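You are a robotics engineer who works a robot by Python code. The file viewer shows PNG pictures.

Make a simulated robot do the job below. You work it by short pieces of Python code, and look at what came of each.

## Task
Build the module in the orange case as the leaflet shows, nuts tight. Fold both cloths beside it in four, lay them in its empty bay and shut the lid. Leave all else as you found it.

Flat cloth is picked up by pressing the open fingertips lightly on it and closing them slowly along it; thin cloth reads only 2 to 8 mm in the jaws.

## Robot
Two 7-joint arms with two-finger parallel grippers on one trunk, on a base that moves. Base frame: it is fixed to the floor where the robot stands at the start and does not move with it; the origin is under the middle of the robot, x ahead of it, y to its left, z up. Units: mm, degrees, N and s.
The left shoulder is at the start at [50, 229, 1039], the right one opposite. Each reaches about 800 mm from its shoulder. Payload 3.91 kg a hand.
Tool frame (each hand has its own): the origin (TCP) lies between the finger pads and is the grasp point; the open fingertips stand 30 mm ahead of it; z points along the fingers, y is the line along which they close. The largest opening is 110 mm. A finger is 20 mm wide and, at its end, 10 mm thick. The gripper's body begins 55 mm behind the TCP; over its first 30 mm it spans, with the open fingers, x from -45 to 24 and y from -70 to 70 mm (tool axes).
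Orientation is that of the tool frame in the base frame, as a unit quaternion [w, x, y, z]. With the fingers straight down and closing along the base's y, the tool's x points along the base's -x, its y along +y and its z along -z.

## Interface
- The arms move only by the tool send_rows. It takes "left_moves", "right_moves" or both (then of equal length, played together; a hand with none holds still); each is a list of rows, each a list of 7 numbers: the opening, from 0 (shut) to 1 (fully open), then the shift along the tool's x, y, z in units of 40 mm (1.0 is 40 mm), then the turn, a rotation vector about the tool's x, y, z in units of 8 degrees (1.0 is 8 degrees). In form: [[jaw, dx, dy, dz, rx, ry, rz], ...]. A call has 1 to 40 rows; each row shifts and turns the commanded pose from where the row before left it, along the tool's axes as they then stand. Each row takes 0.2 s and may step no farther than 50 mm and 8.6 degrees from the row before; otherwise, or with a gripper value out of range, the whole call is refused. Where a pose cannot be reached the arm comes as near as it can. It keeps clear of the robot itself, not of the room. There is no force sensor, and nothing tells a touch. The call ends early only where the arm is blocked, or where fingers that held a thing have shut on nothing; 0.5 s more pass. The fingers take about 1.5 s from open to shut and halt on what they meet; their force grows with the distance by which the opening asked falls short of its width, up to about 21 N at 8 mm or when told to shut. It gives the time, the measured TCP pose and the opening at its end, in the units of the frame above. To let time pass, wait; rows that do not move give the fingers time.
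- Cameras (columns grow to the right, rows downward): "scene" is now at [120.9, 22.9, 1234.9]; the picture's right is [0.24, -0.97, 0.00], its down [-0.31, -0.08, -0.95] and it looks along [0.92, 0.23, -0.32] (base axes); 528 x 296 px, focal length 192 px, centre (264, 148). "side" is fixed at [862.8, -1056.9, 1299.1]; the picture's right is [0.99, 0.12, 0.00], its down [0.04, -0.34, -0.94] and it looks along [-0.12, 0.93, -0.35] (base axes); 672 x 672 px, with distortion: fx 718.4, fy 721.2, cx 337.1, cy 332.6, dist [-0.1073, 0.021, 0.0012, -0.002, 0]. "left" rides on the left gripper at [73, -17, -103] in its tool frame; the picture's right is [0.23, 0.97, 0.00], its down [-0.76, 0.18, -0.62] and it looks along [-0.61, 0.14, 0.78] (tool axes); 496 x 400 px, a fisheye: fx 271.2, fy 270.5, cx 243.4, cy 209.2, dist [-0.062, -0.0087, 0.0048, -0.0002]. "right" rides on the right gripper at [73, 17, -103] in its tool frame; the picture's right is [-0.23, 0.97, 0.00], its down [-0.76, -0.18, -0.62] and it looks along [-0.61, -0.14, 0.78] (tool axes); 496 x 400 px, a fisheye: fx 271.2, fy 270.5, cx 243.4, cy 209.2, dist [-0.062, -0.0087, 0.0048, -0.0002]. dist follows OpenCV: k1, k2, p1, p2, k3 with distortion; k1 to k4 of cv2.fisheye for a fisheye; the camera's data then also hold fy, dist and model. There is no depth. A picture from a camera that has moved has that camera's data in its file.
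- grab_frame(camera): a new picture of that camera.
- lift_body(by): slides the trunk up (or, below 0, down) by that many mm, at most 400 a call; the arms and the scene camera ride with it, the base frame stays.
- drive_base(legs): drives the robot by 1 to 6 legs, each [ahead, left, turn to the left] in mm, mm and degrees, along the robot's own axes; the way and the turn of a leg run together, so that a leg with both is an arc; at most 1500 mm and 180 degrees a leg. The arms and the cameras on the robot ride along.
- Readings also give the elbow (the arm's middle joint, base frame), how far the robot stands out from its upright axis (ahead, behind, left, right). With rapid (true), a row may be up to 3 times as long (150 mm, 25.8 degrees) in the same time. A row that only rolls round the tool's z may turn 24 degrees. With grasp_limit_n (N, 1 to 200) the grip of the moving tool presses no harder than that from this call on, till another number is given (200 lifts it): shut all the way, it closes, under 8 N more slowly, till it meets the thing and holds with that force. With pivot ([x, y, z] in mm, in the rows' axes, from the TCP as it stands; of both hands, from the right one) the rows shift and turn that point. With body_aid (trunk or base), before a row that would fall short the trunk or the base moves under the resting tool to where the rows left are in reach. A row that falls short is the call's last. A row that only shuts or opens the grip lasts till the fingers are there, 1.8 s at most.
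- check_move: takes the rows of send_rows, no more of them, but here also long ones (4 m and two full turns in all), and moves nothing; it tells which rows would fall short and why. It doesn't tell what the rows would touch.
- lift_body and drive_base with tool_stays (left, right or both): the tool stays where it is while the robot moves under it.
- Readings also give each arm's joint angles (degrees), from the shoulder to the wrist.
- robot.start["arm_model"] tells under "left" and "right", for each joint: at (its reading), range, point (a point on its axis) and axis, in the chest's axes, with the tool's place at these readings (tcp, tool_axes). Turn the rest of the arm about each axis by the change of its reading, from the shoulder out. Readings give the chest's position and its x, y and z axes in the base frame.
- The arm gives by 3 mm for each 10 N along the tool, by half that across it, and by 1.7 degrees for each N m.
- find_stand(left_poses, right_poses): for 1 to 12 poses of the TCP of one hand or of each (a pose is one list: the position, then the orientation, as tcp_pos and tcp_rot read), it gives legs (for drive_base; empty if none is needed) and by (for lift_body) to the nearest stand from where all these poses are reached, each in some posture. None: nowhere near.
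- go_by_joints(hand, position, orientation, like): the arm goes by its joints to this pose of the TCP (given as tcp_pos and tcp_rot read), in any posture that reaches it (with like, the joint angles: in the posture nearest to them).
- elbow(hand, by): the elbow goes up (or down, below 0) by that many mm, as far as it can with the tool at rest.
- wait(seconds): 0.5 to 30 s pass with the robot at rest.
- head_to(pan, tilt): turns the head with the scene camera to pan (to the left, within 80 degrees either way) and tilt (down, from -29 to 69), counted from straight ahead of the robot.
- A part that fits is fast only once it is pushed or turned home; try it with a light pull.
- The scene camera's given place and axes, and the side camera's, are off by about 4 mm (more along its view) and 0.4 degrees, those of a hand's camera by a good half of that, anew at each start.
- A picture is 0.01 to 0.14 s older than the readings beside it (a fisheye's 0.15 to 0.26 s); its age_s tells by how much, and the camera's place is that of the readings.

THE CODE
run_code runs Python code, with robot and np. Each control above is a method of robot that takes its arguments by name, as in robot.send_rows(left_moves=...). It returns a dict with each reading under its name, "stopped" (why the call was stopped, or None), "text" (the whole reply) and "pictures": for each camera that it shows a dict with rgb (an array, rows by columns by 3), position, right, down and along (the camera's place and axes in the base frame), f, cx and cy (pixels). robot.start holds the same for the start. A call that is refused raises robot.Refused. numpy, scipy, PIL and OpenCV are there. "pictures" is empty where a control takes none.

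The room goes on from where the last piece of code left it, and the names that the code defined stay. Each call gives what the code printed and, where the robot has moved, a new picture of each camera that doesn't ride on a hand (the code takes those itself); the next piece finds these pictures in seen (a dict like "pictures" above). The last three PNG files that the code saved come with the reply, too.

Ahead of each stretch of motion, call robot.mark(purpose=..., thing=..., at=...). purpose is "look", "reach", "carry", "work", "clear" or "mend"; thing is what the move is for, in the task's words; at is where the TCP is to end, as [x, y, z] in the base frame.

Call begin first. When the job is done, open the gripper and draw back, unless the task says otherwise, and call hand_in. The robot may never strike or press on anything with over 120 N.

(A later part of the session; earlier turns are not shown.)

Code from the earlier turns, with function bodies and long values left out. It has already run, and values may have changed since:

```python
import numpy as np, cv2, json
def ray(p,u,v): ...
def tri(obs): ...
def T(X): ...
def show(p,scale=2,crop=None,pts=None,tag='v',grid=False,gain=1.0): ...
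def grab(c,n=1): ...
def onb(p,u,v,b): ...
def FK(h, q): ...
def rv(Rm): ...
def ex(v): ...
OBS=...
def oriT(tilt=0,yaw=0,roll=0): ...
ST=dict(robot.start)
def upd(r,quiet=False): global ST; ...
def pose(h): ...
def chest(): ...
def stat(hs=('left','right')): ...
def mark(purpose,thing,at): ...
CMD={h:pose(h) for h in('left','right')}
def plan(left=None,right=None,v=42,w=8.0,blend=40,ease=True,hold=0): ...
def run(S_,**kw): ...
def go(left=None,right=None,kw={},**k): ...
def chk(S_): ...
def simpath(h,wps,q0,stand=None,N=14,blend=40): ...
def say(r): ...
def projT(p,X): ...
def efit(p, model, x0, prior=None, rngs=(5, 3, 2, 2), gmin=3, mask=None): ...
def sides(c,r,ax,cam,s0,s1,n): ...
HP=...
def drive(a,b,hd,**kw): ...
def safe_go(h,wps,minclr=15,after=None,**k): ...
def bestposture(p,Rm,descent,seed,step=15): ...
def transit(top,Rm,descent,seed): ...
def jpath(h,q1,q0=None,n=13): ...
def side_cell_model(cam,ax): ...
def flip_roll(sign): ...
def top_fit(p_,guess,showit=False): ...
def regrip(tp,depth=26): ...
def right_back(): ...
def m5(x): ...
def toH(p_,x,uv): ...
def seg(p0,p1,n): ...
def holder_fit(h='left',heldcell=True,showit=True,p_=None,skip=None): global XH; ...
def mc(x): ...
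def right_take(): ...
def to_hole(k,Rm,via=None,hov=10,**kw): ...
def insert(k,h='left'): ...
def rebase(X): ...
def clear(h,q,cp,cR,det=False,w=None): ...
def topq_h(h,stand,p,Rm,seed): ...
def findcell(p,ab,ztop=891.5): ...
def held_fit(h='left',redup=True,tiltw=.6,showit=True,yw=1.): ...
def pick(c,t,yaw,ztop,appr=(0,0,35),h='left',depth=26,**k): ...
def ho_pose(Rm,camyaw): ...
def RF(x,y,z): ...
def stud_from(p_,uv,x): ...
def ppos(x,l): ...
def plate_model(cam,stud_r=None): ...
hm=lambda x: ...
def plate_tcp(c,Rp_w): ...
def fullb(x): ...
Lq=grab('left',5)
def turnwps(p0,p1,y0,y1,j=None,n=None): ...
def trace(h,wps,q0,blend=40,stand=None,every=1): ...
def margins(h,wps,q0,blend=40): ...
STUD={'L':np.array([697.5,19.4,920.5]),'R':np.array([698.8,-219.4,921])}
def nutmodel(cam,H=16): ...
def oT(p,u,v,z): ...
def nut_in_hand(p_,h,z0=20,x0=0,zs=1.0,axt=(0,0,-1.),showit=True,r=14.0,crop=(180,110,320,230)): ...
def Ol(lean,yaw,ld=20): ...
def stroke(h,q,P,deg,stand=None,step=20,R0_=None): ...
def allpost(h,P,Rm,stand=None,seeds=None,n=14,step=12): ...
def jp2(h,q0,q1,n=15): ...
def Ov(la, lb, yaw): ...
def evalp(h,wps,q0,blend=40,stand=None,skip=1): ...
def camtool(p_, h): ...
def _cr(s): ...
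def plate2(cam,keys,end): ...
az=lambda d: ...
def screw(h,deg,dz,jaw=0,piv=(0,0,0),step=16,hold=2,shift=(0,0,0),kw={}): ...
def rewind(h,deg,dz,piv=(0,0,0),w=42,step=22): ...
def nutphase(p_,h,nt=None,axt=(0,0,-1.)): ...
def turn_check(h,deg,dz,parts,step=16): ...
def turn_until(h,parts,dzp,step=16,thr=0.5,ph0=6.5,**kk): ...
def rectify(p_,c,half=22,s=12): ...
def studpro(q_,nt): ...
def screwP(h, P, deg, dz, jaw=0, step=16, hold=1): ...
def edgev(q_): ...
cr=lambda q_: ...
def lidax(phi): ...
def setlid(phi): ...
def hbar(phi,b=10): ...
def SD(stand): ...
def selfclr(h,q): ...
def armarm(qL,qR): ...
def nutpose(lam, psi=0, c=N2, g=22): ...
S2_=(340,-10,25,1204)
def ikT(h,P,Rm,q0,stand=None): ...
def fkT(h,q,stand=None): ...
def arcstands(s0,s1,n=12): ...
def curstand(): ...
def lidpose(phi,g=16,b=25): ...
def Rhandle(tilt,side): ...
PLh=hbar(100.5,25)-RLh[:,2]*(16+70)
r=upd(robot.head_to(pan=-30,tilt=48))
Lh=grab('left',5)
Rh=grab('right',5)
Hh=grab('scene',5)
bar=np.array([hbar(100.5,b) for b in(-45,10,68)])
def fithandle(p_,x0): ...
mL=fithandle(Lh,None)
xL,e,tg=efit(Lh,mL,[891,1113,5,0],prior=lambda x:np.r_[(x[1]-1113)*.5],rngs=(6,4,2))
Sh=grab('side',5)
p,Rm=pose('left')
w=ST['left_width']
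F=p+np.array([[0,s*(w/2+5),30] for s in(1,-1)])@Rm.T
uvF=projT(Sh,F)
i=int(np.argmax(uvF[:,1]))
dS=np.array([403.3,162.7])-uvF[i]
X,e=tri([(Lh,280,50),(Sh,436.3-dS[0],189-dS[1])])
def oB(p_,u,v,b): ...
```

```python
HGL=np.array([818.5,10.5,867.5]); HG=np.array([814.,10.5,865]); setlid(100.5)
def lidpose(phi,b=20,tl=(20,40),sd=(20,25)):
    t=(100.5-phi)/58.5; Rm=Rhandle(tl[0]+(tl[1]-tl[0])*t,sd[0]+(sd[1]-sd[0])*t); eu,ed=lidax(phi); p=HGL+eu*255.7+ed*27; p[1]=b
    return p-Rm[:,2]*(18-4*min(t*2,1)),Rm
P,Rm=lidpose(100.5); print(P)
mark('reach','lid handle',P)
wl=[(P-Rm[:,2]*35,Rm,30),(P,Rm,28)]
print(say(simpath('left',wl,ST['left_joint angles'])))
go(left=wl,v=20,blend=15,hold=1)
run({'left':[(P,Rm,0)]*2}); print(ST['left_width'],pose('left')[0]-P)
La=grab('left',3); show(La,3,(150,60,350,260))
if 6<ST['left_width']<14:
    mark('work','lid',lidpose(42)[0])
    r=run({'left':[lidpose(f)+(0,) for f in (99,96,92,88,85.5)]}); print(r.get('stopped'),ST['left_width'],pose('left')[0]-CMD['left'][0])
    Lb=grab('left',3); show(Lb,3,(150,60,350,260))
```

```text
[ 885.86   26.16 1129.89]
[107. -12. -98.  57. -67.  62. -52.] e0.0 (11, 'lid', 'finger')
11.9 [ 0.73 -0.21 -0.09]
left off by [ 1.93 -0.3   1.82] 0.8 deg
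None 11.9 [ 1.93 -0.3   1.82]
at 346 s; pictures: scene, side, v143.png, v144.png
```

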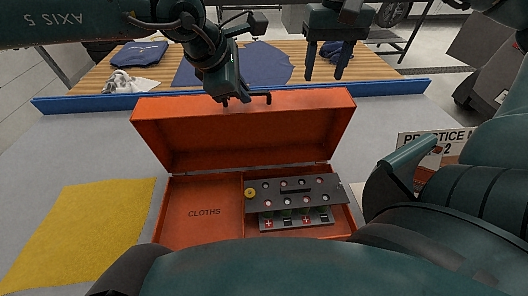

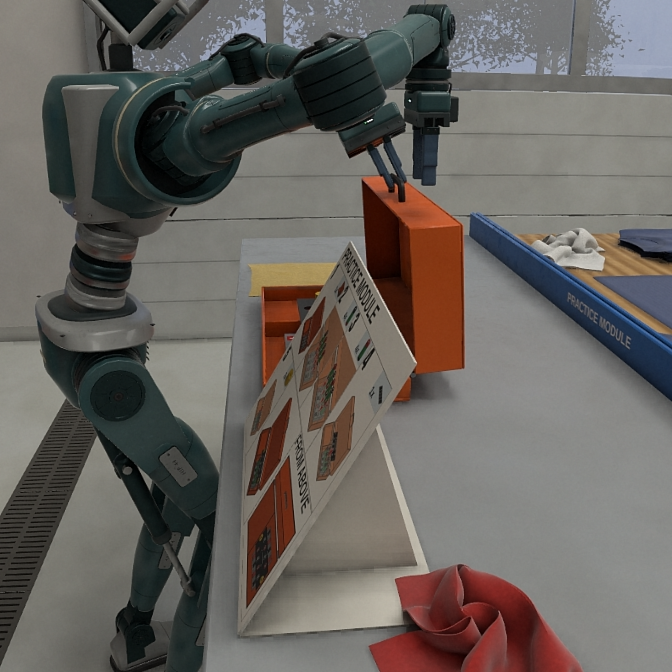

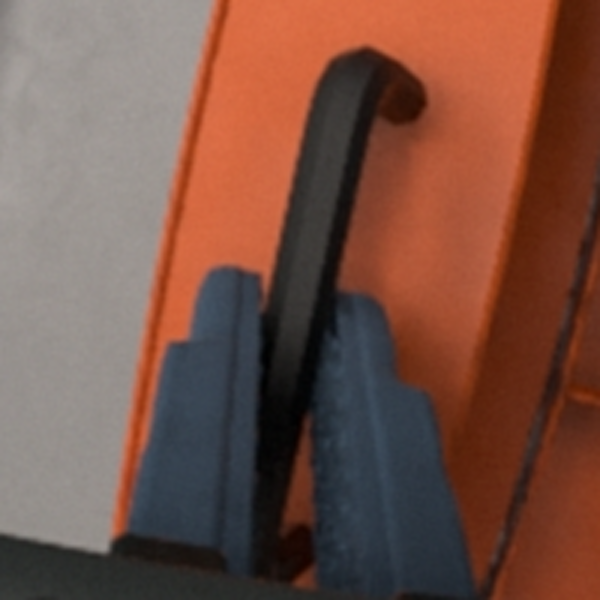

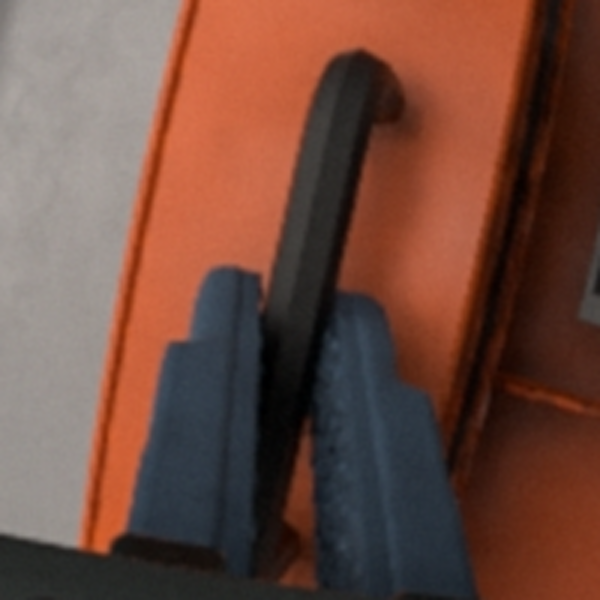

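```python
fs=np.r_[84,np.linspace(81,45,10),43,42]; SLs=[lidpose(f)+(0,) for f in fs]
n=len(SLs); cr_,Rr_=CMD['right']; P,Rm=nutpose(30,c=[869,-98,825.5]); Pv=np.array([922,-101,955.])
wr=[([895,-120,1085],oriT(-14,0,0),56),(Pv,Rm,56)]
SR=plan(right=wr,v=30)['right']; print(len(SR),n)
N=n+5; SR=[(cr_,Rr_,56)]*(N-len(SR))+SR; SLs+= [SLs[-1]]*(N-n); ff=np.r_[fs,[42]*(N-n)]
qL=np.array(ST['left_joint angles']); qR=np.array(ST['right_joint angles']); cp,cR=chest(); ok=True
for f,l,r_ in zip(ff,SLs,SR):
    setlid(f); qL,e1=ikT('left',l[0],l[1],qL); qR,e2=ikT('right',r_[0],r_[1],qR); c=clear('right',qR,cp,cR,True); ok&=c[0]>25 and e1<1 and e2<1 and armarm(qL,qR)>35
    print(round(f),round(e1,1),round(e2,1),round(c[0]),c[1:],round(armarm(qL,qR)),round(selfclr('left',qL)))
S_={'left':SLs+[SLs[-1]]*2,'right':SR+[SR[-1]]*2}
if ok:
    t=chk(S_); print(t)
    if t.startswith('every'):
        r=run(S_); print(r.get('stopped')); stat(); Rv=grab('right',5); Sv=grab('side',5); Lb=grab('left',3)
        show(Rv,2,pts=projT(Rv,[[873,-98,836]])); show(Sv,6,(380,280,520,420),grid=10); show(Lb,3,(150,60,350,260))
```

```text
10 13
84 0.0 0.0 54 ('lid', 'finger') 61 85
81 0.0 0.0 50 ('lid', 'finger') 70 87
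77 0.0 0.0 48 ('lid', 'finger') 84 89
73 0.0 0.0 47 ('lid', 'finger') 93 91
69 0.0 0.0 52 ('lid', 'finger') 98 93
65 0.0 0.0 63 ('lid', 'finger') 108 93
61 0.0 0.0 78 ('lid', 'finger') 121 94
57 0.0 0.0 93 ('lid', 'finger') 120 89
53 0.0 0.0 107 ('lid', 'finger') 109 75
49 0.0 0.0 117 ('lid', 'finger') 100 61
45 0.0 0.0 123 ('lid', 'finger') 94 47
43 0.0 0.0 119 ('lid', 'finger') 92 40
42 0.0 0.0 109 ('lid', 'finger') 92 37
42 0.0 0.0 94 ('lid', 'finger') 92 37
42 0.0 0.0 78 ('lid', 'finger') 92 37
42 0.0 0.0 62 ('lid', 'finger') 92 37
42 0.0 0.0 47 ('lid', 'finger') 92 37
42 0.0 0.0 45 ('lid', 'finger') 92 37
every row is in reach
left off by [-0.94 -1.42  2.12] 0.7 deg
None
t 349.8 chest [ 346.33    4.63 1202.9 ] hd 24.9 out [610.0, 300.0, 330.0, 500.0]
left [ 637.45   24.49 1070.5 ] w 11.7 z [ 59. -43. -69.] x [-28. -90.  33.] q [ 116.    9. -107.  136. -134.   51.   29.] elb [ 539.  378. 1332.] clr 15 ('handle', 'finger')
right [ 921.59 -100.98  955.  ] w 56.2 z [-50.   0. -87.] x [-87.  -0.  50.] q [  96.   44. -120.   63.  -55.   93. -143.] elb [ 786. -268. 1219.] clr 44 ('lid', 'finger')
at 350 s; pictures: scene, side, v145.png, v146.png, v147.png
```

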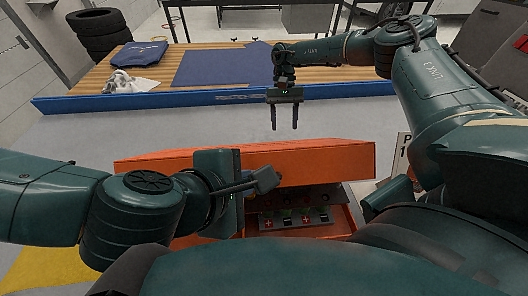

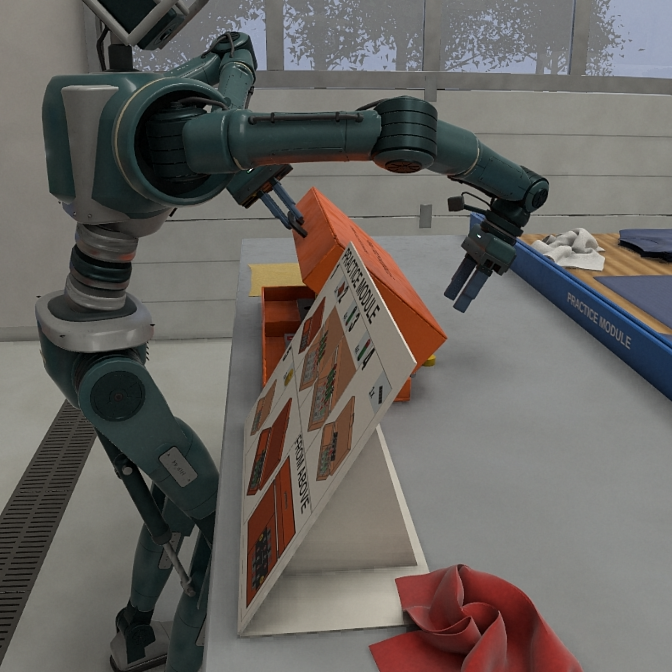

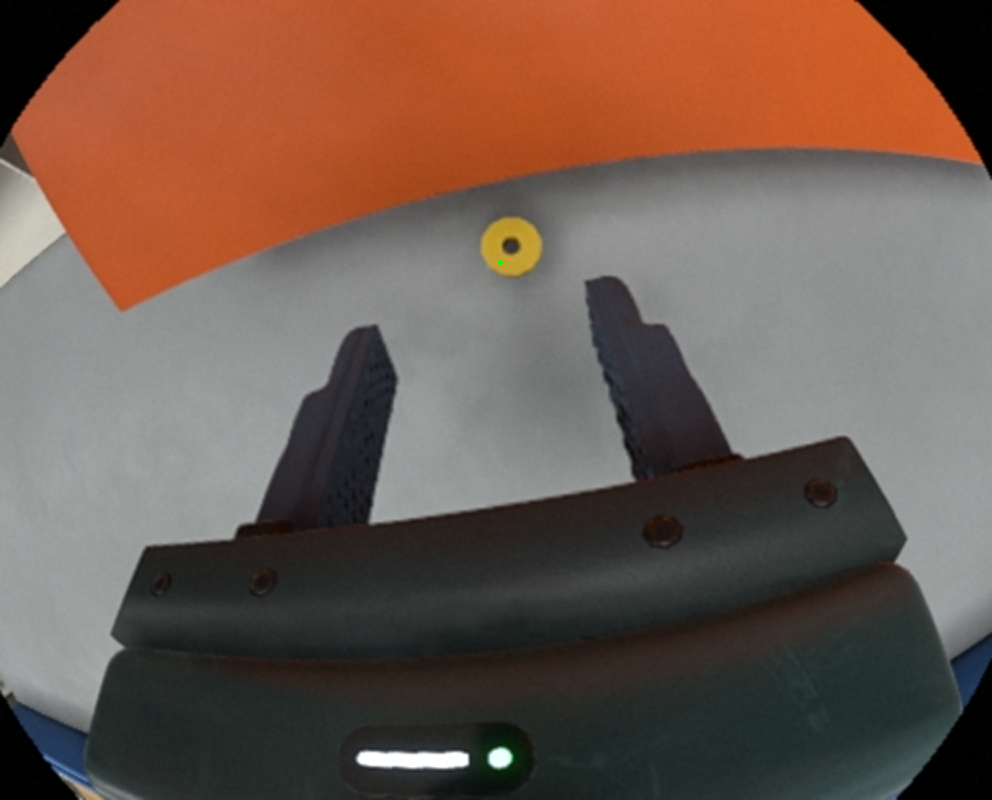

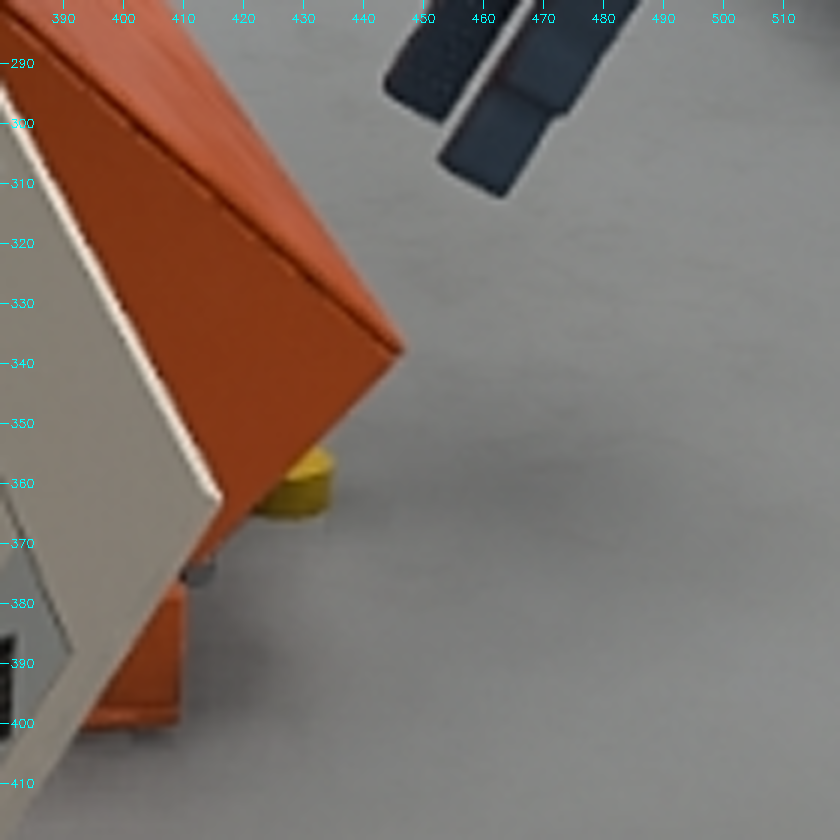

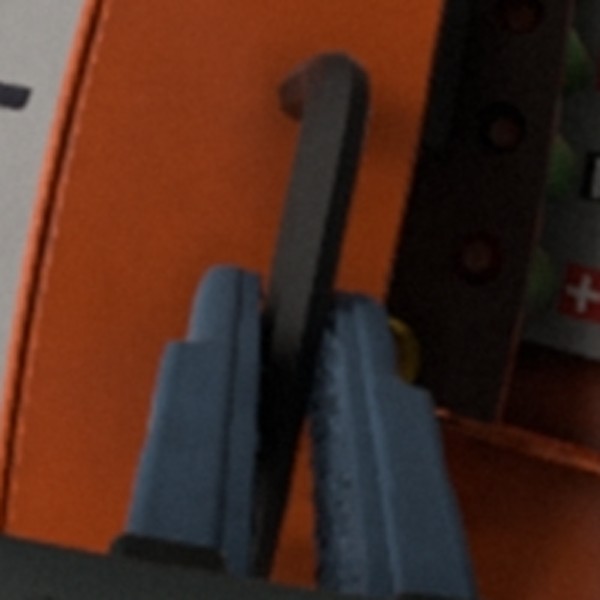

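```python
CB={'right':np.array([-1.3,0,4.5]),'left':np.array([0.,0,0])}
p,Rm=pose('right'); w=ST['right_width']; Rc,pc=camtool(Rv,'right'); print(p,pc)
F=p+np.array([[sx*10,-(w/2+10)*s,30] for s in(1,-1) for sx in(-1,1)])@Rm.T; print(F,projT(Sv,F))
near=F[F[:,1]<p[1]]; uv=projT(Sv,near); dS=(np.array([463.3,312.4])+[452.3,306.2])/2-uv.mean(0); print('side off',dS)
x,e,tg=efit(Rv,nutmodel(T(Rv['position'])),np.r_[oT(Rv,255.5,123,836),13.6,4.1],prior=lambda x:np.r_[(x[3]-13.63)*10]); print('by size',x,e)
bias=Rm@CB['right']+(p-pc)
o,d=ray(Rv,*projT(Rv,x[:3])[0]); o=T(o)+bias; d=T(d)
for z in(828,830,832,834,836):
    X=o+d*(z-o[2])/d[2]; print(X,'side top',projT(Sv,X)[0]+dS,'near bottom',projT(Sv,X+[0,-13.6,-13.4])[0]+dS,'right edge',projT(Sv,X+[13.6,0,0])[0]+dS)
print('lid corner',oB(Sv,447-dS[0],338-dS[1],-243))
```

```text
[ 921.59 -100.98  955.  ] [ 920.04 -100.08  956.04]
[[ 915.29 -138.92  923.82]
 [ 897.94 -138.94  933.76]
 [ 915.4   -62.72  924.19]
 [ 898.05  -62.74  934.14]] [[458.58 313.17]
 [448.55 307.67]
 [447.4  298.83]
 [437.88 293.59]]
side off [ 4.23 -1.12]
by size [866.58 -91.62 838.58  13.63   3.9 ] 0.07
[866.17 -92.66 828.  ] side top [425.13 357.  ] near bottom [426.44 367.24] right edge [432.82 356.7 ]
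[866.52 -92.59 830.  ] side top [425.36 355.9 ] near bottom [426.67 366.14] right edge [433.06 355.6 ]
[866.86 -92.53 832.  ] side top [425.59 354.8 ] near bottom [426.91 365.04] right edge [433.3 354.5]
[867.2  -92.46 834.  ] side top [425.83 353.7 ] near bottom [427.15 363.94] right edge [433.54 353.41]
[867.55 -92.39 836.  ] side top [426.06 352.6 ] near bottom [427.39 362.84] right edge [433.77 352.31]
lid corner [ 863.94 -243.    919.92]
at 350 s; pictures: none, as the robot has not moved
```

```python
HG=np.array([813.,10.5,864]); setlid(42)
Rm=CMD['right'][1]; Pg=np.array([877.2,-92.7,852.0])
mark('reach','second nut',Pg)
if safe_go('right',[(Pg-Rm[:,2]*55,Rm,50),(Pg,Rm,44)],minclr=14,v=18,blend=25,hold=1):
    print(pose('right')[0]-Pg)
    run({'right':[(Pg,Rm,0)]*2}); print(ST['right_width'])
    Rg=grab('right',5); Sg=grab('side',5); show(Rg,2); show(Sg,8,(400,320,480,390),grid=10)
```

```text
sim [  86.   44. -122.   69.  -57.   79. -141.] e0.0 (22, 'lid', 26)
t 352.0 chest [ 346.33    4.63 1202.6 ] hd 24.9 out [580.0, 300.0, 330.0, 500.0]
right [877.11 -92.78 852.5 ] w 44.8 z [-50.   1. -87.] x [-87.  -0.  50.] q [  86.   44. -122.   69.  -56.   79. -141.] elb [ 787. -267. 1177.] clr 21 ('lid', 24)
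[-0.09 -0.08  0.5 ]
25.2
at 353 s; pictures: scene, side, v148.png, v149.png
```

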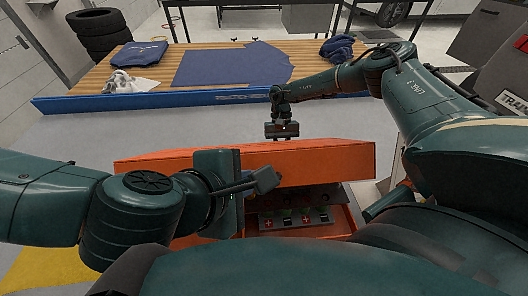

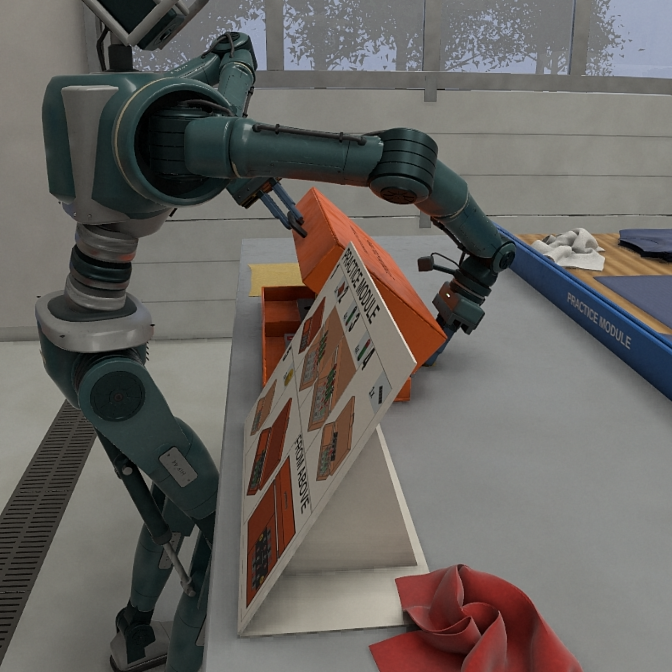

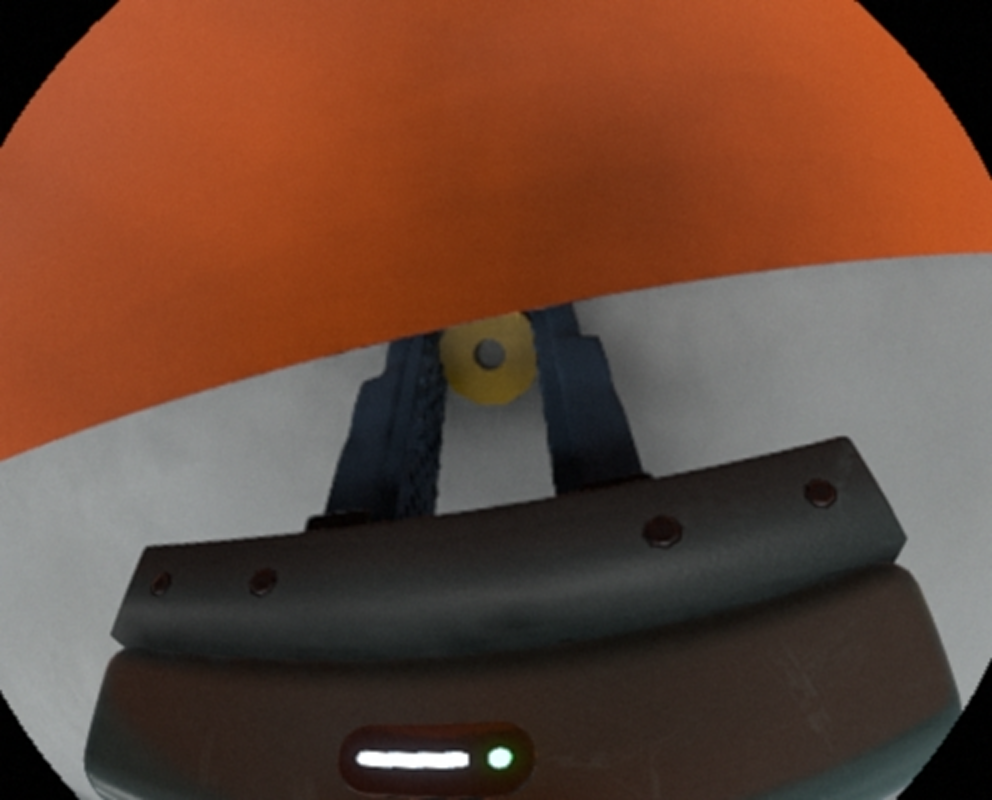

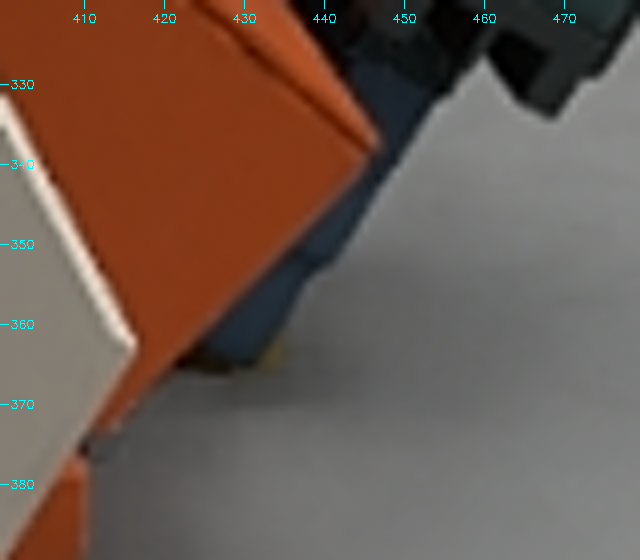

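```python
show(Rh,6,(0,0,190,130),grid=10,gain=1.3); show(Hh,10,(325,115,420,200),grid=10); show(Sh,10,(325,225,385,285),grid=10)
```

```text
at 353 s; pictures: v150.png, v151.png, v152.png
```

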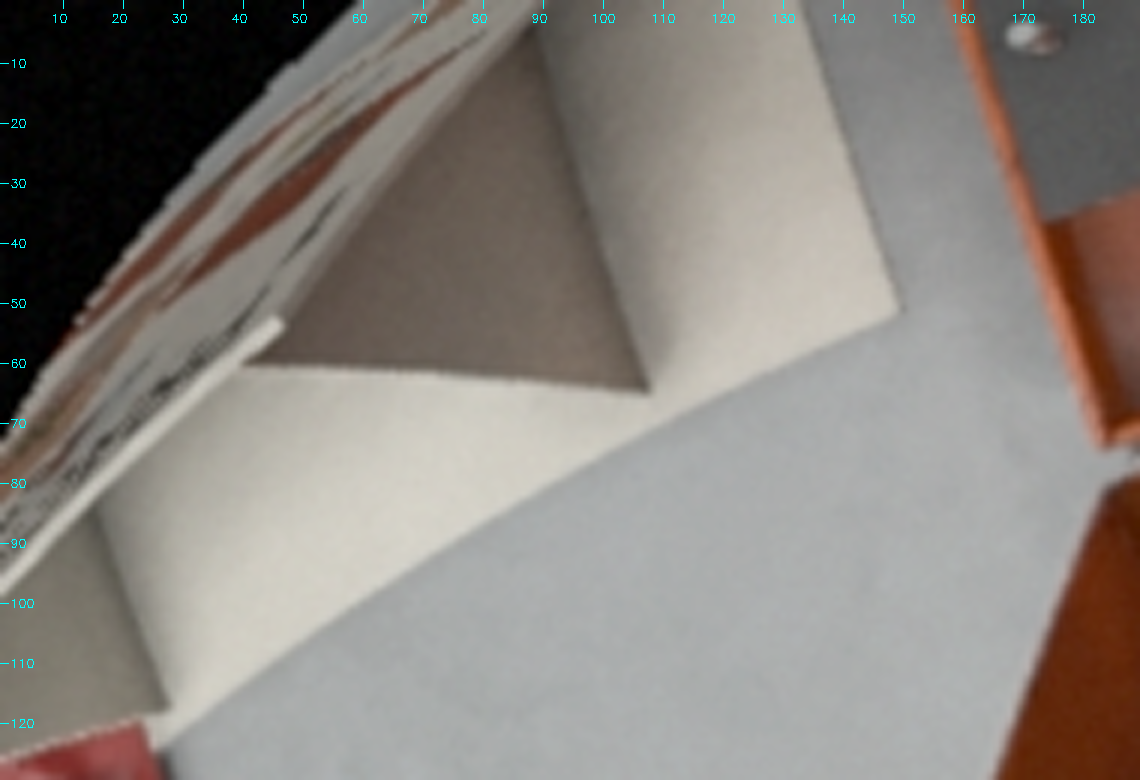

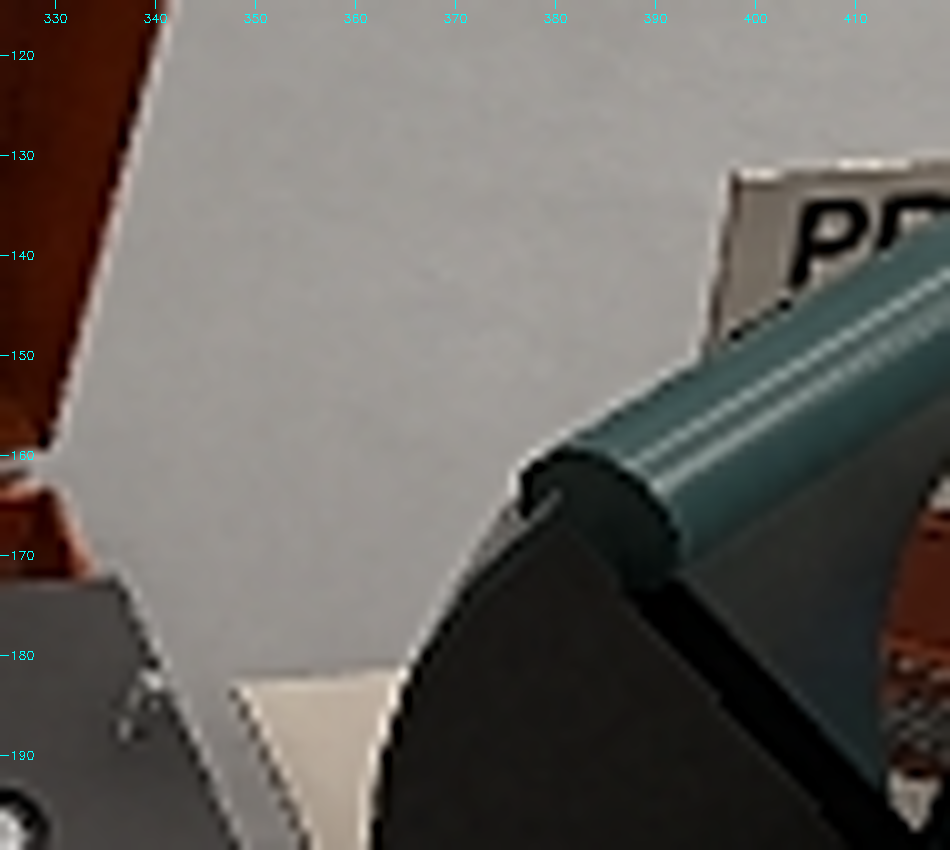

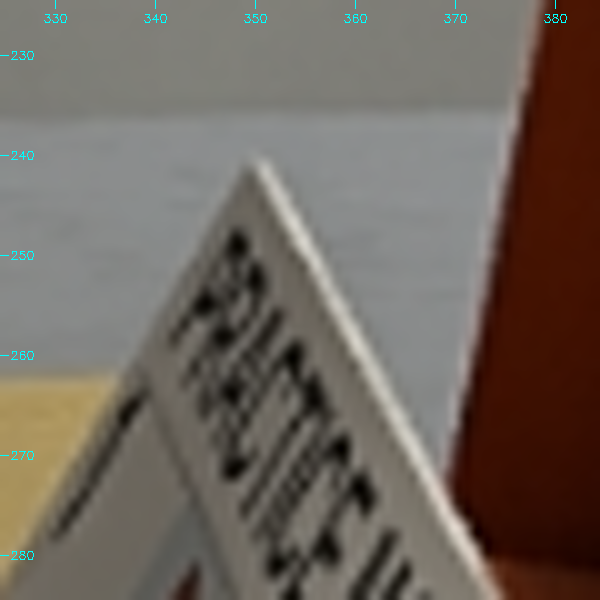

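```python
X,e=tri([(Rh,46.3,52.8),(Sh,350.2-4.8,240.5)]); print('corner R+side',T(X),e)
X,e=tri([(Hh,397.7,132.2),(Sh,350.2-4.8,240.5)]); print('corner head+side',T(X),e)
X,e=tri([(Lq,130.5,90.5),(Sh,350.2-1.7,240.5-3.3)]); print('corner L+side',T(X),e)
print('stud R: Rh top',oT(Rh,169.7,5.5,925),'base',oT(Rh,173.5,6,902.5),'head top',oT(Hh,339.7,182.7,921),'head base',oT(Hh,337.2,187.5,899))
print('base plate corner',oT(Rh,149.6,51.3,825),oT(Hh,347.6,183,822), 'edge',oT(Rh,133,0,825))
for u,v in((55,42),(65,27.5),(78,10)):
    o,d=ray(Rh,u,v); o=T(o); d=T(d); n=np.array([263.,0,-155]); t=(np.array([714,0,1085])-o)@n/(d@n); print('edge',o+d*t)
```

```text
corner R+side [ 709.54 -294.14 1084.49] [2.1, 2.1]
corner head+side [ 713.02 -287.71 1083.21] [0.9, 0.9]
corner L+side [ 716.27 -289.64 1087.22] [0.2, 0.2]
stud R: Rh top [ 694.93 -215.67  925.  ] base [ 693.54 -215.99  902.5 ] head top [ 702.31 -210.64  921.  ] head base [ 701.09 -209.9   899.  ]
base plate corner [ 746.03 -294.38  825.  ] [ 756.03 -285.94  822.  ] edge [ 634.27 -295.32  825.  ]
edge [ 692.69 -308.22 1048.84]
edge [ 673.95 -313.01 1017.04]
edge [ 642.37 -322.45  963.47]
at 353 s; pictures: none, as the robot has not moved
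```

```python
HP[:8,1]=np.sign(HP[:8,1])*52
c,Rm_,hf=OBS['leaf']; OBS['leaf']=(c+[-9,-5,0],Rm_,hf)
STUD['R']=np.array([695.,-216,920]); STUD['L']=np.array([694.5,23,920])
OBS['studR']=(np.array([695,-216,870.]),np.eye(3),np.array([4.5,4.5,49.5])); OBS['studL']=(np.array([694.5,23,870.]),np.eye(3),np.array([14,14,49.5])); OBS['plate']=(np.array([695.,-97,872]),np.eye(3),np.array([47.,134,27]))
cg,Rg_=CMD['right']; NB=Rg_.T@(np.array([867.8,-92.7,818.2])-cg); print('nut bottom in tool',NB)
cp,cR=chest(); setlid(42)
w1=[(cg-Rg_[:,2]*70+[0,0,8],Rg_,0),([905,-120,1060],oriT(-22,5,0),0),([800,-175,1165],oriT(-20,20,0),0)]
r1=simpath('right',w1,ST['right_joint angles']); print(say(r1)); setlid(100.5); print(clear('right',r1[0],cp,cR,True))
for psi in(35,45,55):
    Rp=oriT(-30,psi,0); Pp=STUD['R']-Rp@NB
    w2=[([745,-185,1120],oriT(-22,psi*.8,0),0),(Pp-Rp[:,2]*50,Rp,0),(Pp+[0,0,5],Rp,0),(Pp-[0,0,15],Rp,0)]
    r2=evalp('right',w2,r1[0],blend=15); print(psi,r2)
    if r2: Pt=FK('right',r2['q'])[2]; print('   E',(Pt[3]@cR.T+cp).round(),np.linalg.norm(Pt[4]-Pt[0]),clear('right',r2['q'],cp,cR,True),simpath('right',w2,r1[0],blend=15)[2])
sv=dict(OBS); [OBS.pop(k) for k in('plate','studL','studR')]
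P=np.r_[STUD['R'][:2],935]
for q in allpost('left',P,oriT(0,207,180),seeds=[[100,0,-90,60,-80,70,-130]],step=15):
    if q[6]>-100 or clear('left',q,cp,cR)<5: continue
    Q,em,cl=stroke('left',q,P,270)
    print(q.round(),(FK('left',q)[2][3]@cR.T+cp).round(),'->',Q[-1].round(),round(em,1),[round(c[0]) for c in cl[::2]],round(selfclr('left',q)),round(selfclr('left',Q[-1])))
OBS.update(sv)
```

```text
nut bottom in tool [-8.76 -0.   33.97]
[ 139.   68. -124.  106.  -57.  113. -137.] e0.0 (29, 'lid', 26)
(np.float64(74.91029075421889), 'lid', 'finger')
35 {'q': array([ 116.,   76., -141.,  127.,  -81.,   90., -144.]), 'lim': 2, 'step': 8, 'clr': 19, 'n': 9, 'j2': (68, 77)}
   E [ 691. -416. 1227.] 308.108039748064 (np.float64(17.915312932804113), 'plate', 'finger') (19, 'plate', 'finger')
45 {'q': array([ 115.,   73., -140.,  129.,  -85.,   91., -149.]), 'lim': 2, 'step': 8, 'clr': 19, 'n': 9, 'j2': (68, 74)}
   E [ 702. -406. 1232.] 298.8515100131171 (np.float64(19.43743860106872), 'plate', 'finger') (19, 'plate', 'finger')
55 {'q': array([ 114.,   71., -140.,  131.,  -88.,   91., -153.]), 'lim': 2, 'step': 7, 'clr': 19, 'n': 10, 'j2': (68, 73)}
   E [ 709. -398. 1235.] 289.50437231308564 (np.float64(17.39732394505927), 'plate', 'finger') (19, 'plate', 'finger')
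at 353 s; pictures: none, as the robot has not moved
```

```python
sv=dict(OBS); [OBS.pop(k) for k in('plate','studL','studR')]
for h,y0 in(('left',207),('right',233)):
    A=allpost(h,P,oriT(0,y0,180),seeds=[[100,0,-90,60,-80,70,-130],[115,70,-140,130,-85,90,-150]],step=15); print(h,len(A))
    for q in A:
        Q,em,cl=stroke(h,q,P,270) if q[6]<-95 else (np.array([q]),-1,[clear(h,q,cp,cR,True)])
        print(q.round(),(FK(h,q)[2][3]@cR.T+cp).round(),'->',Q[-1].round(),round(em,1),[round(c[0]) for c in cl[::2]],round(selfclr(h,q)),round(selfclr(h,Q[-1])))
OBS.update(sv)
```

```text
left 0
right 0
at 353 s; pictures: none, as the robot has not moved
```

```python
S3_=(350,20,0,1203); cp3,cR3=SD(S3_); cp,cR=chest(); Z23=cR@cR3.T
to2=lambda P,Rm:(cp+Z23@(np.array(P,float)-cp3),Z23@Rm)
setlid(42)
w1=[(cg-Rg_[:,2]*70+[0,0,8],Rg_,0),([905,-115,1060],oriT(-16,5,0),0),([800,-90,1160],oriT(-8,25,0),0)]
SR=plan(right=w1,v=36)['right']; print(len(SR))
fs=np.r_[[42]*6,43,46,np.linspace(50,96,11),99,100.3]; SLs=[lidpose(f)+(0,) for f in fs]
for P_ in([800,-90,1160],[800,-130,1160],[790,-170,1160]):
    w1[-1]=(P_,oriT(-8,25,0),0); SR=plan(right=w1,v=36)['right']; SR+= [SR[-1]]*(len(SLs)-len(SR))
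    qL=np.array(ST['left_joint angles']); qR=np.array(ST['right_joint angles']); out=[]
    for f,l,r_ in zip(fs,SLs,SR):
        setlid(f); qL,e1=ikT('left',l[0],l[1],qL); qR,e2=ikT('right',r_[0],r_[1],qR); out.append((round(clear('right',qR,cp,cR)),round(armarm(qL,qR)),round(max(e1,e2))))
    print(P_,out,qR.round())
setlid(100.5)
print('sweep',[round(clear('right',qR,*SD(s))) for s in arcstands(curstand(),S3_)],fkT('right',qR,S3_)[0])
PLn,RLn=to2([690,75,1040],oriT(0,0,180)); Pl,Rl=lidpose(100.3)
wl=[(Pl-Rl[:,2]*55,Rl,40),([760,150,1160],ex(rv(RLn@Rl.T)*.5)@Rl,44),(PLn,RLn,44)]
r=evalp('left',wl,qL,skip=2); print(r,PLn); qLn=r['q']; print([round(clear('left',qLn,*SD(s))) for s in arcstands(curstand(),S3_)],armarm(qLn,qR))
for psi in(25,35,45):
    Rp=oriT(-30,psi,0); Pp=STUD['R']-Rp@NB
    w2=[([705,-215,1135],oriT(-15,psi*.7,0),0),(Pp-Rp[:,2]*50+[0,0,40],Rp,0),(Pp-Rp[:,2]*50,Rp,0),(Pp+[0,0,5],Rp,0),(Pp-[0,0,15],Rp,0)]
    r2=evalp('right',w2,qR,blend=15,stand=S3_); print(psi,r2,simpath('right',w2[:3],qR,stand=S3_,blend=15)[2])
    if r2:
        sv=dict(OBS); [OBS.pop(k) for k in('plate','studL','studR')]
        q,e=ikT('right',np.r_[STUD['R'][:2],935],oriT(0,230,180),r2['q'],S3_); Q,em,cl=stroke('right',q,np.r_[STUD['R'][:2],935],270,S3_); OBS.update(sv)
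        print('   ',q.round(),Q[-1].round(),round(em,1),[round(c[0]) for c in cl],round(min(armarm(qLn,x) for x in Q)))
setlid(42)
```

```text
12
[800, -90, 1160] [(27, 92, 0), (43, 92, 0), (35, 92, 0), (38, 92, 0), (61, 92, 0), (83, 92, 0), (100, 93, 0), (100, 96, 0), (87, 103, 0), (67, 114, 0), (44, 93, 0), (40, 76, 0), (37, 63, 0), (35, 44, 0), (26, 24, 0), (26, 21, 0), (38, 9, 0), (49, 17, 0), (54, 12, 0), (62, 13, 0), (65, 12, 0)] [ 131.   59. -112.  111.  -61.  101. -131.]
[800, -130, 1160] [(27, 92, 0), (43, 92, 0), (35, 92, 0), (38, 92, 0), (60, 92, 0), (83, 92, 0), (100, 93, 0), (100, 96, 0), (87, 103, 0), (67, 114, 0), (44, 123, 0), (40, 106, 0), (37, 88, 0), (37, 71, 0), (42, 60, 0), (46, 50, 0), (48, 39, 0), (49, 41, 0), (54, 39, 0), (62, 45, 0), (65, 46, 0)] [ 133.   67. -113.  113.  -63.  105. -134.]
[790, -170, 1160] [(28, 92, 0), (42, 92, 0), (34, 92, 0), (41, 92, 0), (65, 92, 0), (88, 92, 0), (102, 93, 0), (98, 96, 0), (83, 103, 0), (61, 114, 0), (39, 128, 0), (38, 128, 0), (36, 114, 0), (39, 104, 0), (44, 91, 0), (47, 82, 0), (49, 78, 0), (50, 78, 0), (59, 80, 0), (68, 84, 0), (72, 86, 0)] [ 136.   74. -113.  116.  -64.  110. -137.]
sweep [73, 79, 86, 91, 77, 66, 59, 54, 54, 51, 52, 57] [ 679.06 -325.06 1160.4 ]
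{'q': array([ 136.,   13., -131.,  120.,  -56.,   51.,   78.]), 'lim': 11, 'step': 10, 'clr': 41, 'n': 19, 'j2': (-12, 13)} [ 631.65  197.55 1039.6 ]
[143, 134, 126, 119, 113, 106, 101, 96, 92, 88, 85, 83] 271.61623835105127
25 {'q': array([ 102.,   40., -124.,  105.,  -70.,   87., -148.]), 'lim': 5, 'step': 7, 'clr': 16, 'n': 11, 'j2': (39, 74)} (25, 'lid', 31)
    [ 106.   59. -125.  128.  -97.   68. -162.] [  98.   61. -116.  128.  -99.   73.  107.] 0.0 [32, 22, 20, 28, 20, 25, 20, 26, 30, 20, 24, 20, 26, 21, 18] 143
35 {'q': array([ 102.,   38., -124.,  107.,  -74.,   89., -154.]), 'lim': 5, 'step': 7, 'clr': 19, 'n': 11, 'j2': (37, 74)} (31, 'lid', 31)
    [ 105.   59. -124.  128.  -97.   68. -162.] [  97.   61. -115.  128.  -99.   73.  107.] 0.0 [32, 22, 20, 28, 20, 25, 20, 26, 30, 20, 24, 20, 26, 21, 18] 143
45 {'q': array([ 102.,   37., -124.,  109.,  -77.,   90., -159.]), 'lim': 5, 'step': 6, 'clr': 19, 'n': 12, 'j2': (35, 74)} (37, 'leaf', 'finger')
    [ 105.   59. -124.  128.  -97.   69. -162.] [  96.   61. -114.  128.  -99.   73.  107.] 0.0 [32, 22, 20, 28, 20, 25, 20, 26, 30, 20, 23, 20, 26, 21, 18] 143
at 353 s; pictures: none, as the robot has not moved
```

```python
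w1[-1]=([795,-170,1162],oriT(-6,25,0),0); SR=plan(right=w1,v=36)['right']
fs=np.r_[[42]*7,43,46,np.linspace(50,96,11),99,100.2]; SLs=[lidpose(f)+(0,) for f in fs]; SR+= [SR[-1]]*(len(SLs)-len(SR))
S_={'left':SLs,'right':SR}; t=chk(S_); print(t)
if t.startswith('every'):
    mark('carry','second nut',SR[-1][0]); r=run(S_); print(r.get('stopped')); setlid(100.5); stat()
    Lb=grab('left',3); Rg2=grab('right',5); show(Lb,2); show(Rg2,2)
```

```text
every row is in reach
None
t 357.6 chest [ 346.51    5.   1203.4 ] hd 24.9 out [540.0, 300.0, 300.0, 590.0]
left [ 883.61   25.91 1129.9 ] w 11.9 z [ 32. -34. -88.] x [-11. -94.  32.] q [108. -12. -99.  58. -66.  62. -51.] elb [ 589.  281. 1293.] clr 7 ('handle', 'finger')
right [ 795.05 -170.61 1162.1 ] w 25.2 z [-10.  -4. -99.] x [-90. -42.  10.] q [ 137.   75. -114.  116.  -66.  109. -138.] elb [ 679. -419. 1269.] clr 71 ('lid', 'finger')
at 358 s; pictures: scene, side, v153.png, v154.png
```

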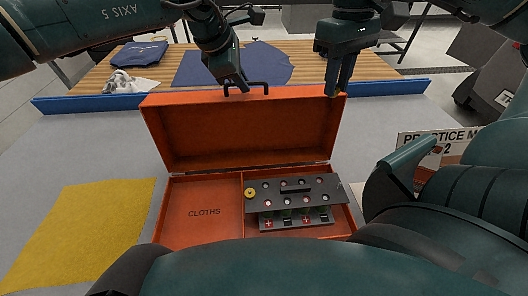

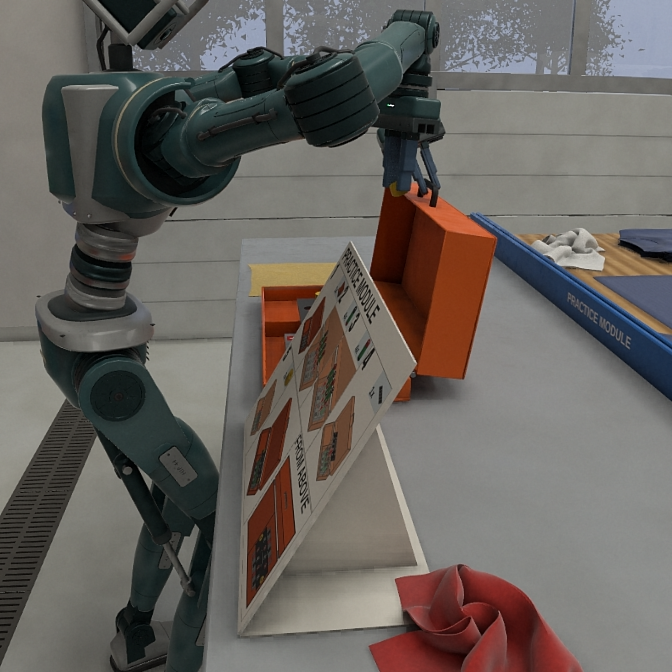

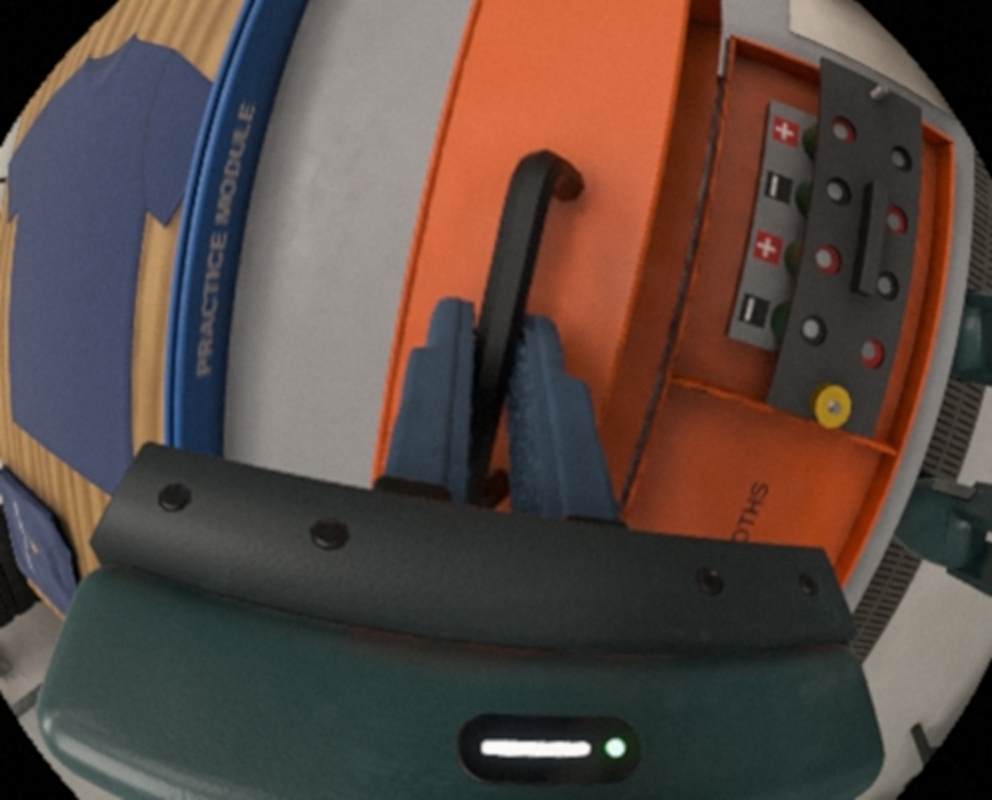

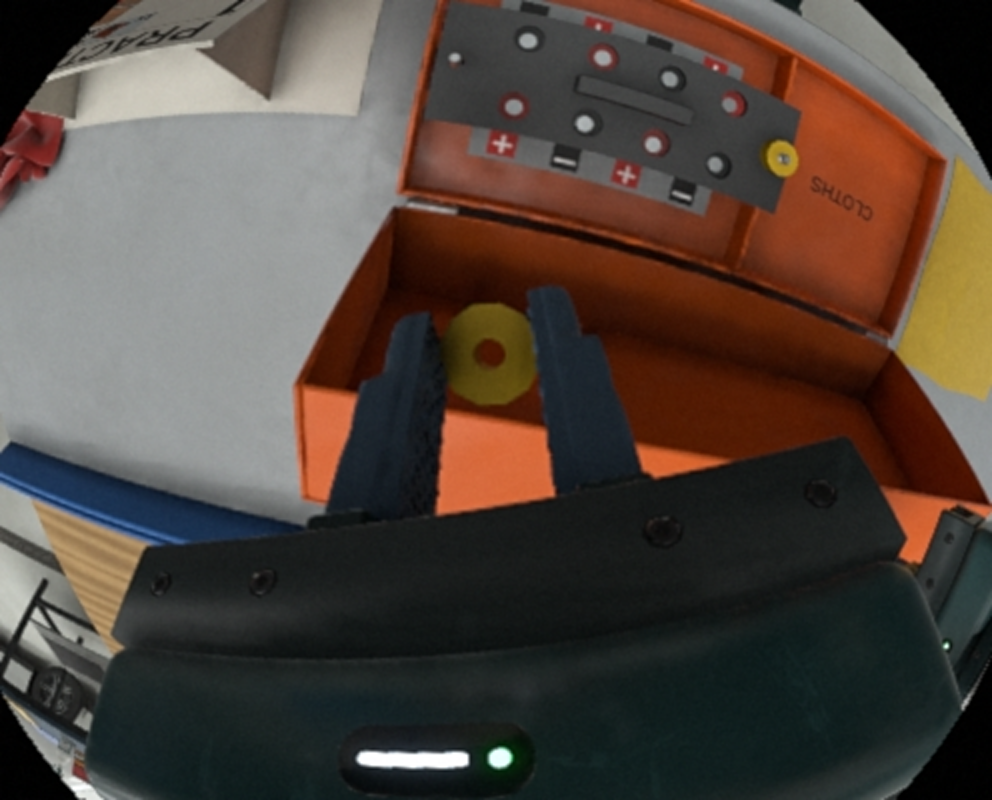

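```python
cp,cR=chest(); Z23=cR@cR3.T
Pl,Rl=CMD['left']; PLn,RLn=to2([690,85,1040],oriT(0,0,180))
mark('clear','lid handle',PLn)
run({'left':[(Pl,Rl,28)]*2})
wl=[(Pl-Rl[:,2]*55,Rl,34),([760,150,1160],ex(rv(RLn@Rl.T)*.5)@Rl,44),(PLn,RLn,44)]
if safe_go('left',wl,minclr=5,blend=25):
    psi=40; Rp=oriT(-30,psi,0); Pp=STUD['R']-Rp@NB
    mark('carry','second nut',Pp)
    r=drive(*S3_[:3]); print(r.get('stopped')); r=upd(robot.head_to(pan=-12,tilt=48)); stat()
    w2=[([705,-210,1130],oriT(-15,psi*.7,0),0),(Pp-Rp[:,2]*48+[0,0,50],Rp,0),(Pp-Rp[:,2]*48,Rp,0)]
    if safe_go('right',w2,minclr=20,blend=25,hold=2):
        Rs1=grab('right',5); Ls1=grab('left',5); show(Rs1,2,pts=projT(Rs1,[STUD['R']])); show(Ls1,2)
```

```text
sim [ 135.   16. -130.  121.  -58.   52.   78.] e0.0 (16, 'handle', 'finger')
t 362.5 chest [ 346.9     4.91 1202.6 ] hd 24.9 out [440.0, 300.0, 360.0, 590.0]
left [ 627.84  207.09 1040.6 ] w 45.2 z [   0.    0. -100.] x [91. 42.  0.] q [ 136.   15. -132.  121.  -56.   50.   77.] elb [ 467.  385. 1413.] clr 147 ('lid', 38)
None
t 365.7 chest [ 350.72   20.45 1202.7 ] hd -0.6 out [440.0, 300.0, 360.0, 590.0]
left [ 691.27   82.15 1041.3 ] w 45.2 z [   0.    0. -100.] x [100.  -1.   0.] q [ 136.   15. -132.  121.  -56.   51.   77.] elb [ 622.  311. 1413.] clr 83 ('lid', 36)
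right [ 679.86 -330.67 1161.9 ] w 25.2 z [-11.  -0. -99.] x [-99.   1.  11.] q [ 137.   75. -114.  116.  -66.  109. -138.] elb [ 468. -504. 1270.] clr 58 ('leaf', 'finger')
sim [ 108.   35. -121.  105.  -69.   95. -158.] e0.0 (36, 'leaf', 'finger')
t 368.0 chest [ 350.6    20.38 1202.4 ] hd -0.6 out [500.0, 300.0, 360.0, 460.0]
right [ 720.04 -194.07  994.9 ] w 25.2 z [-38. -33. -87.] x [-66. -56.  50.] q [ 108.   34. -120.  105.  -69.   95. -158.] elb [ 653. -373. 1273.] clr 37 ('lid', 31)
at 368 s; pictures: scene, side, v155.png, v156.png
```

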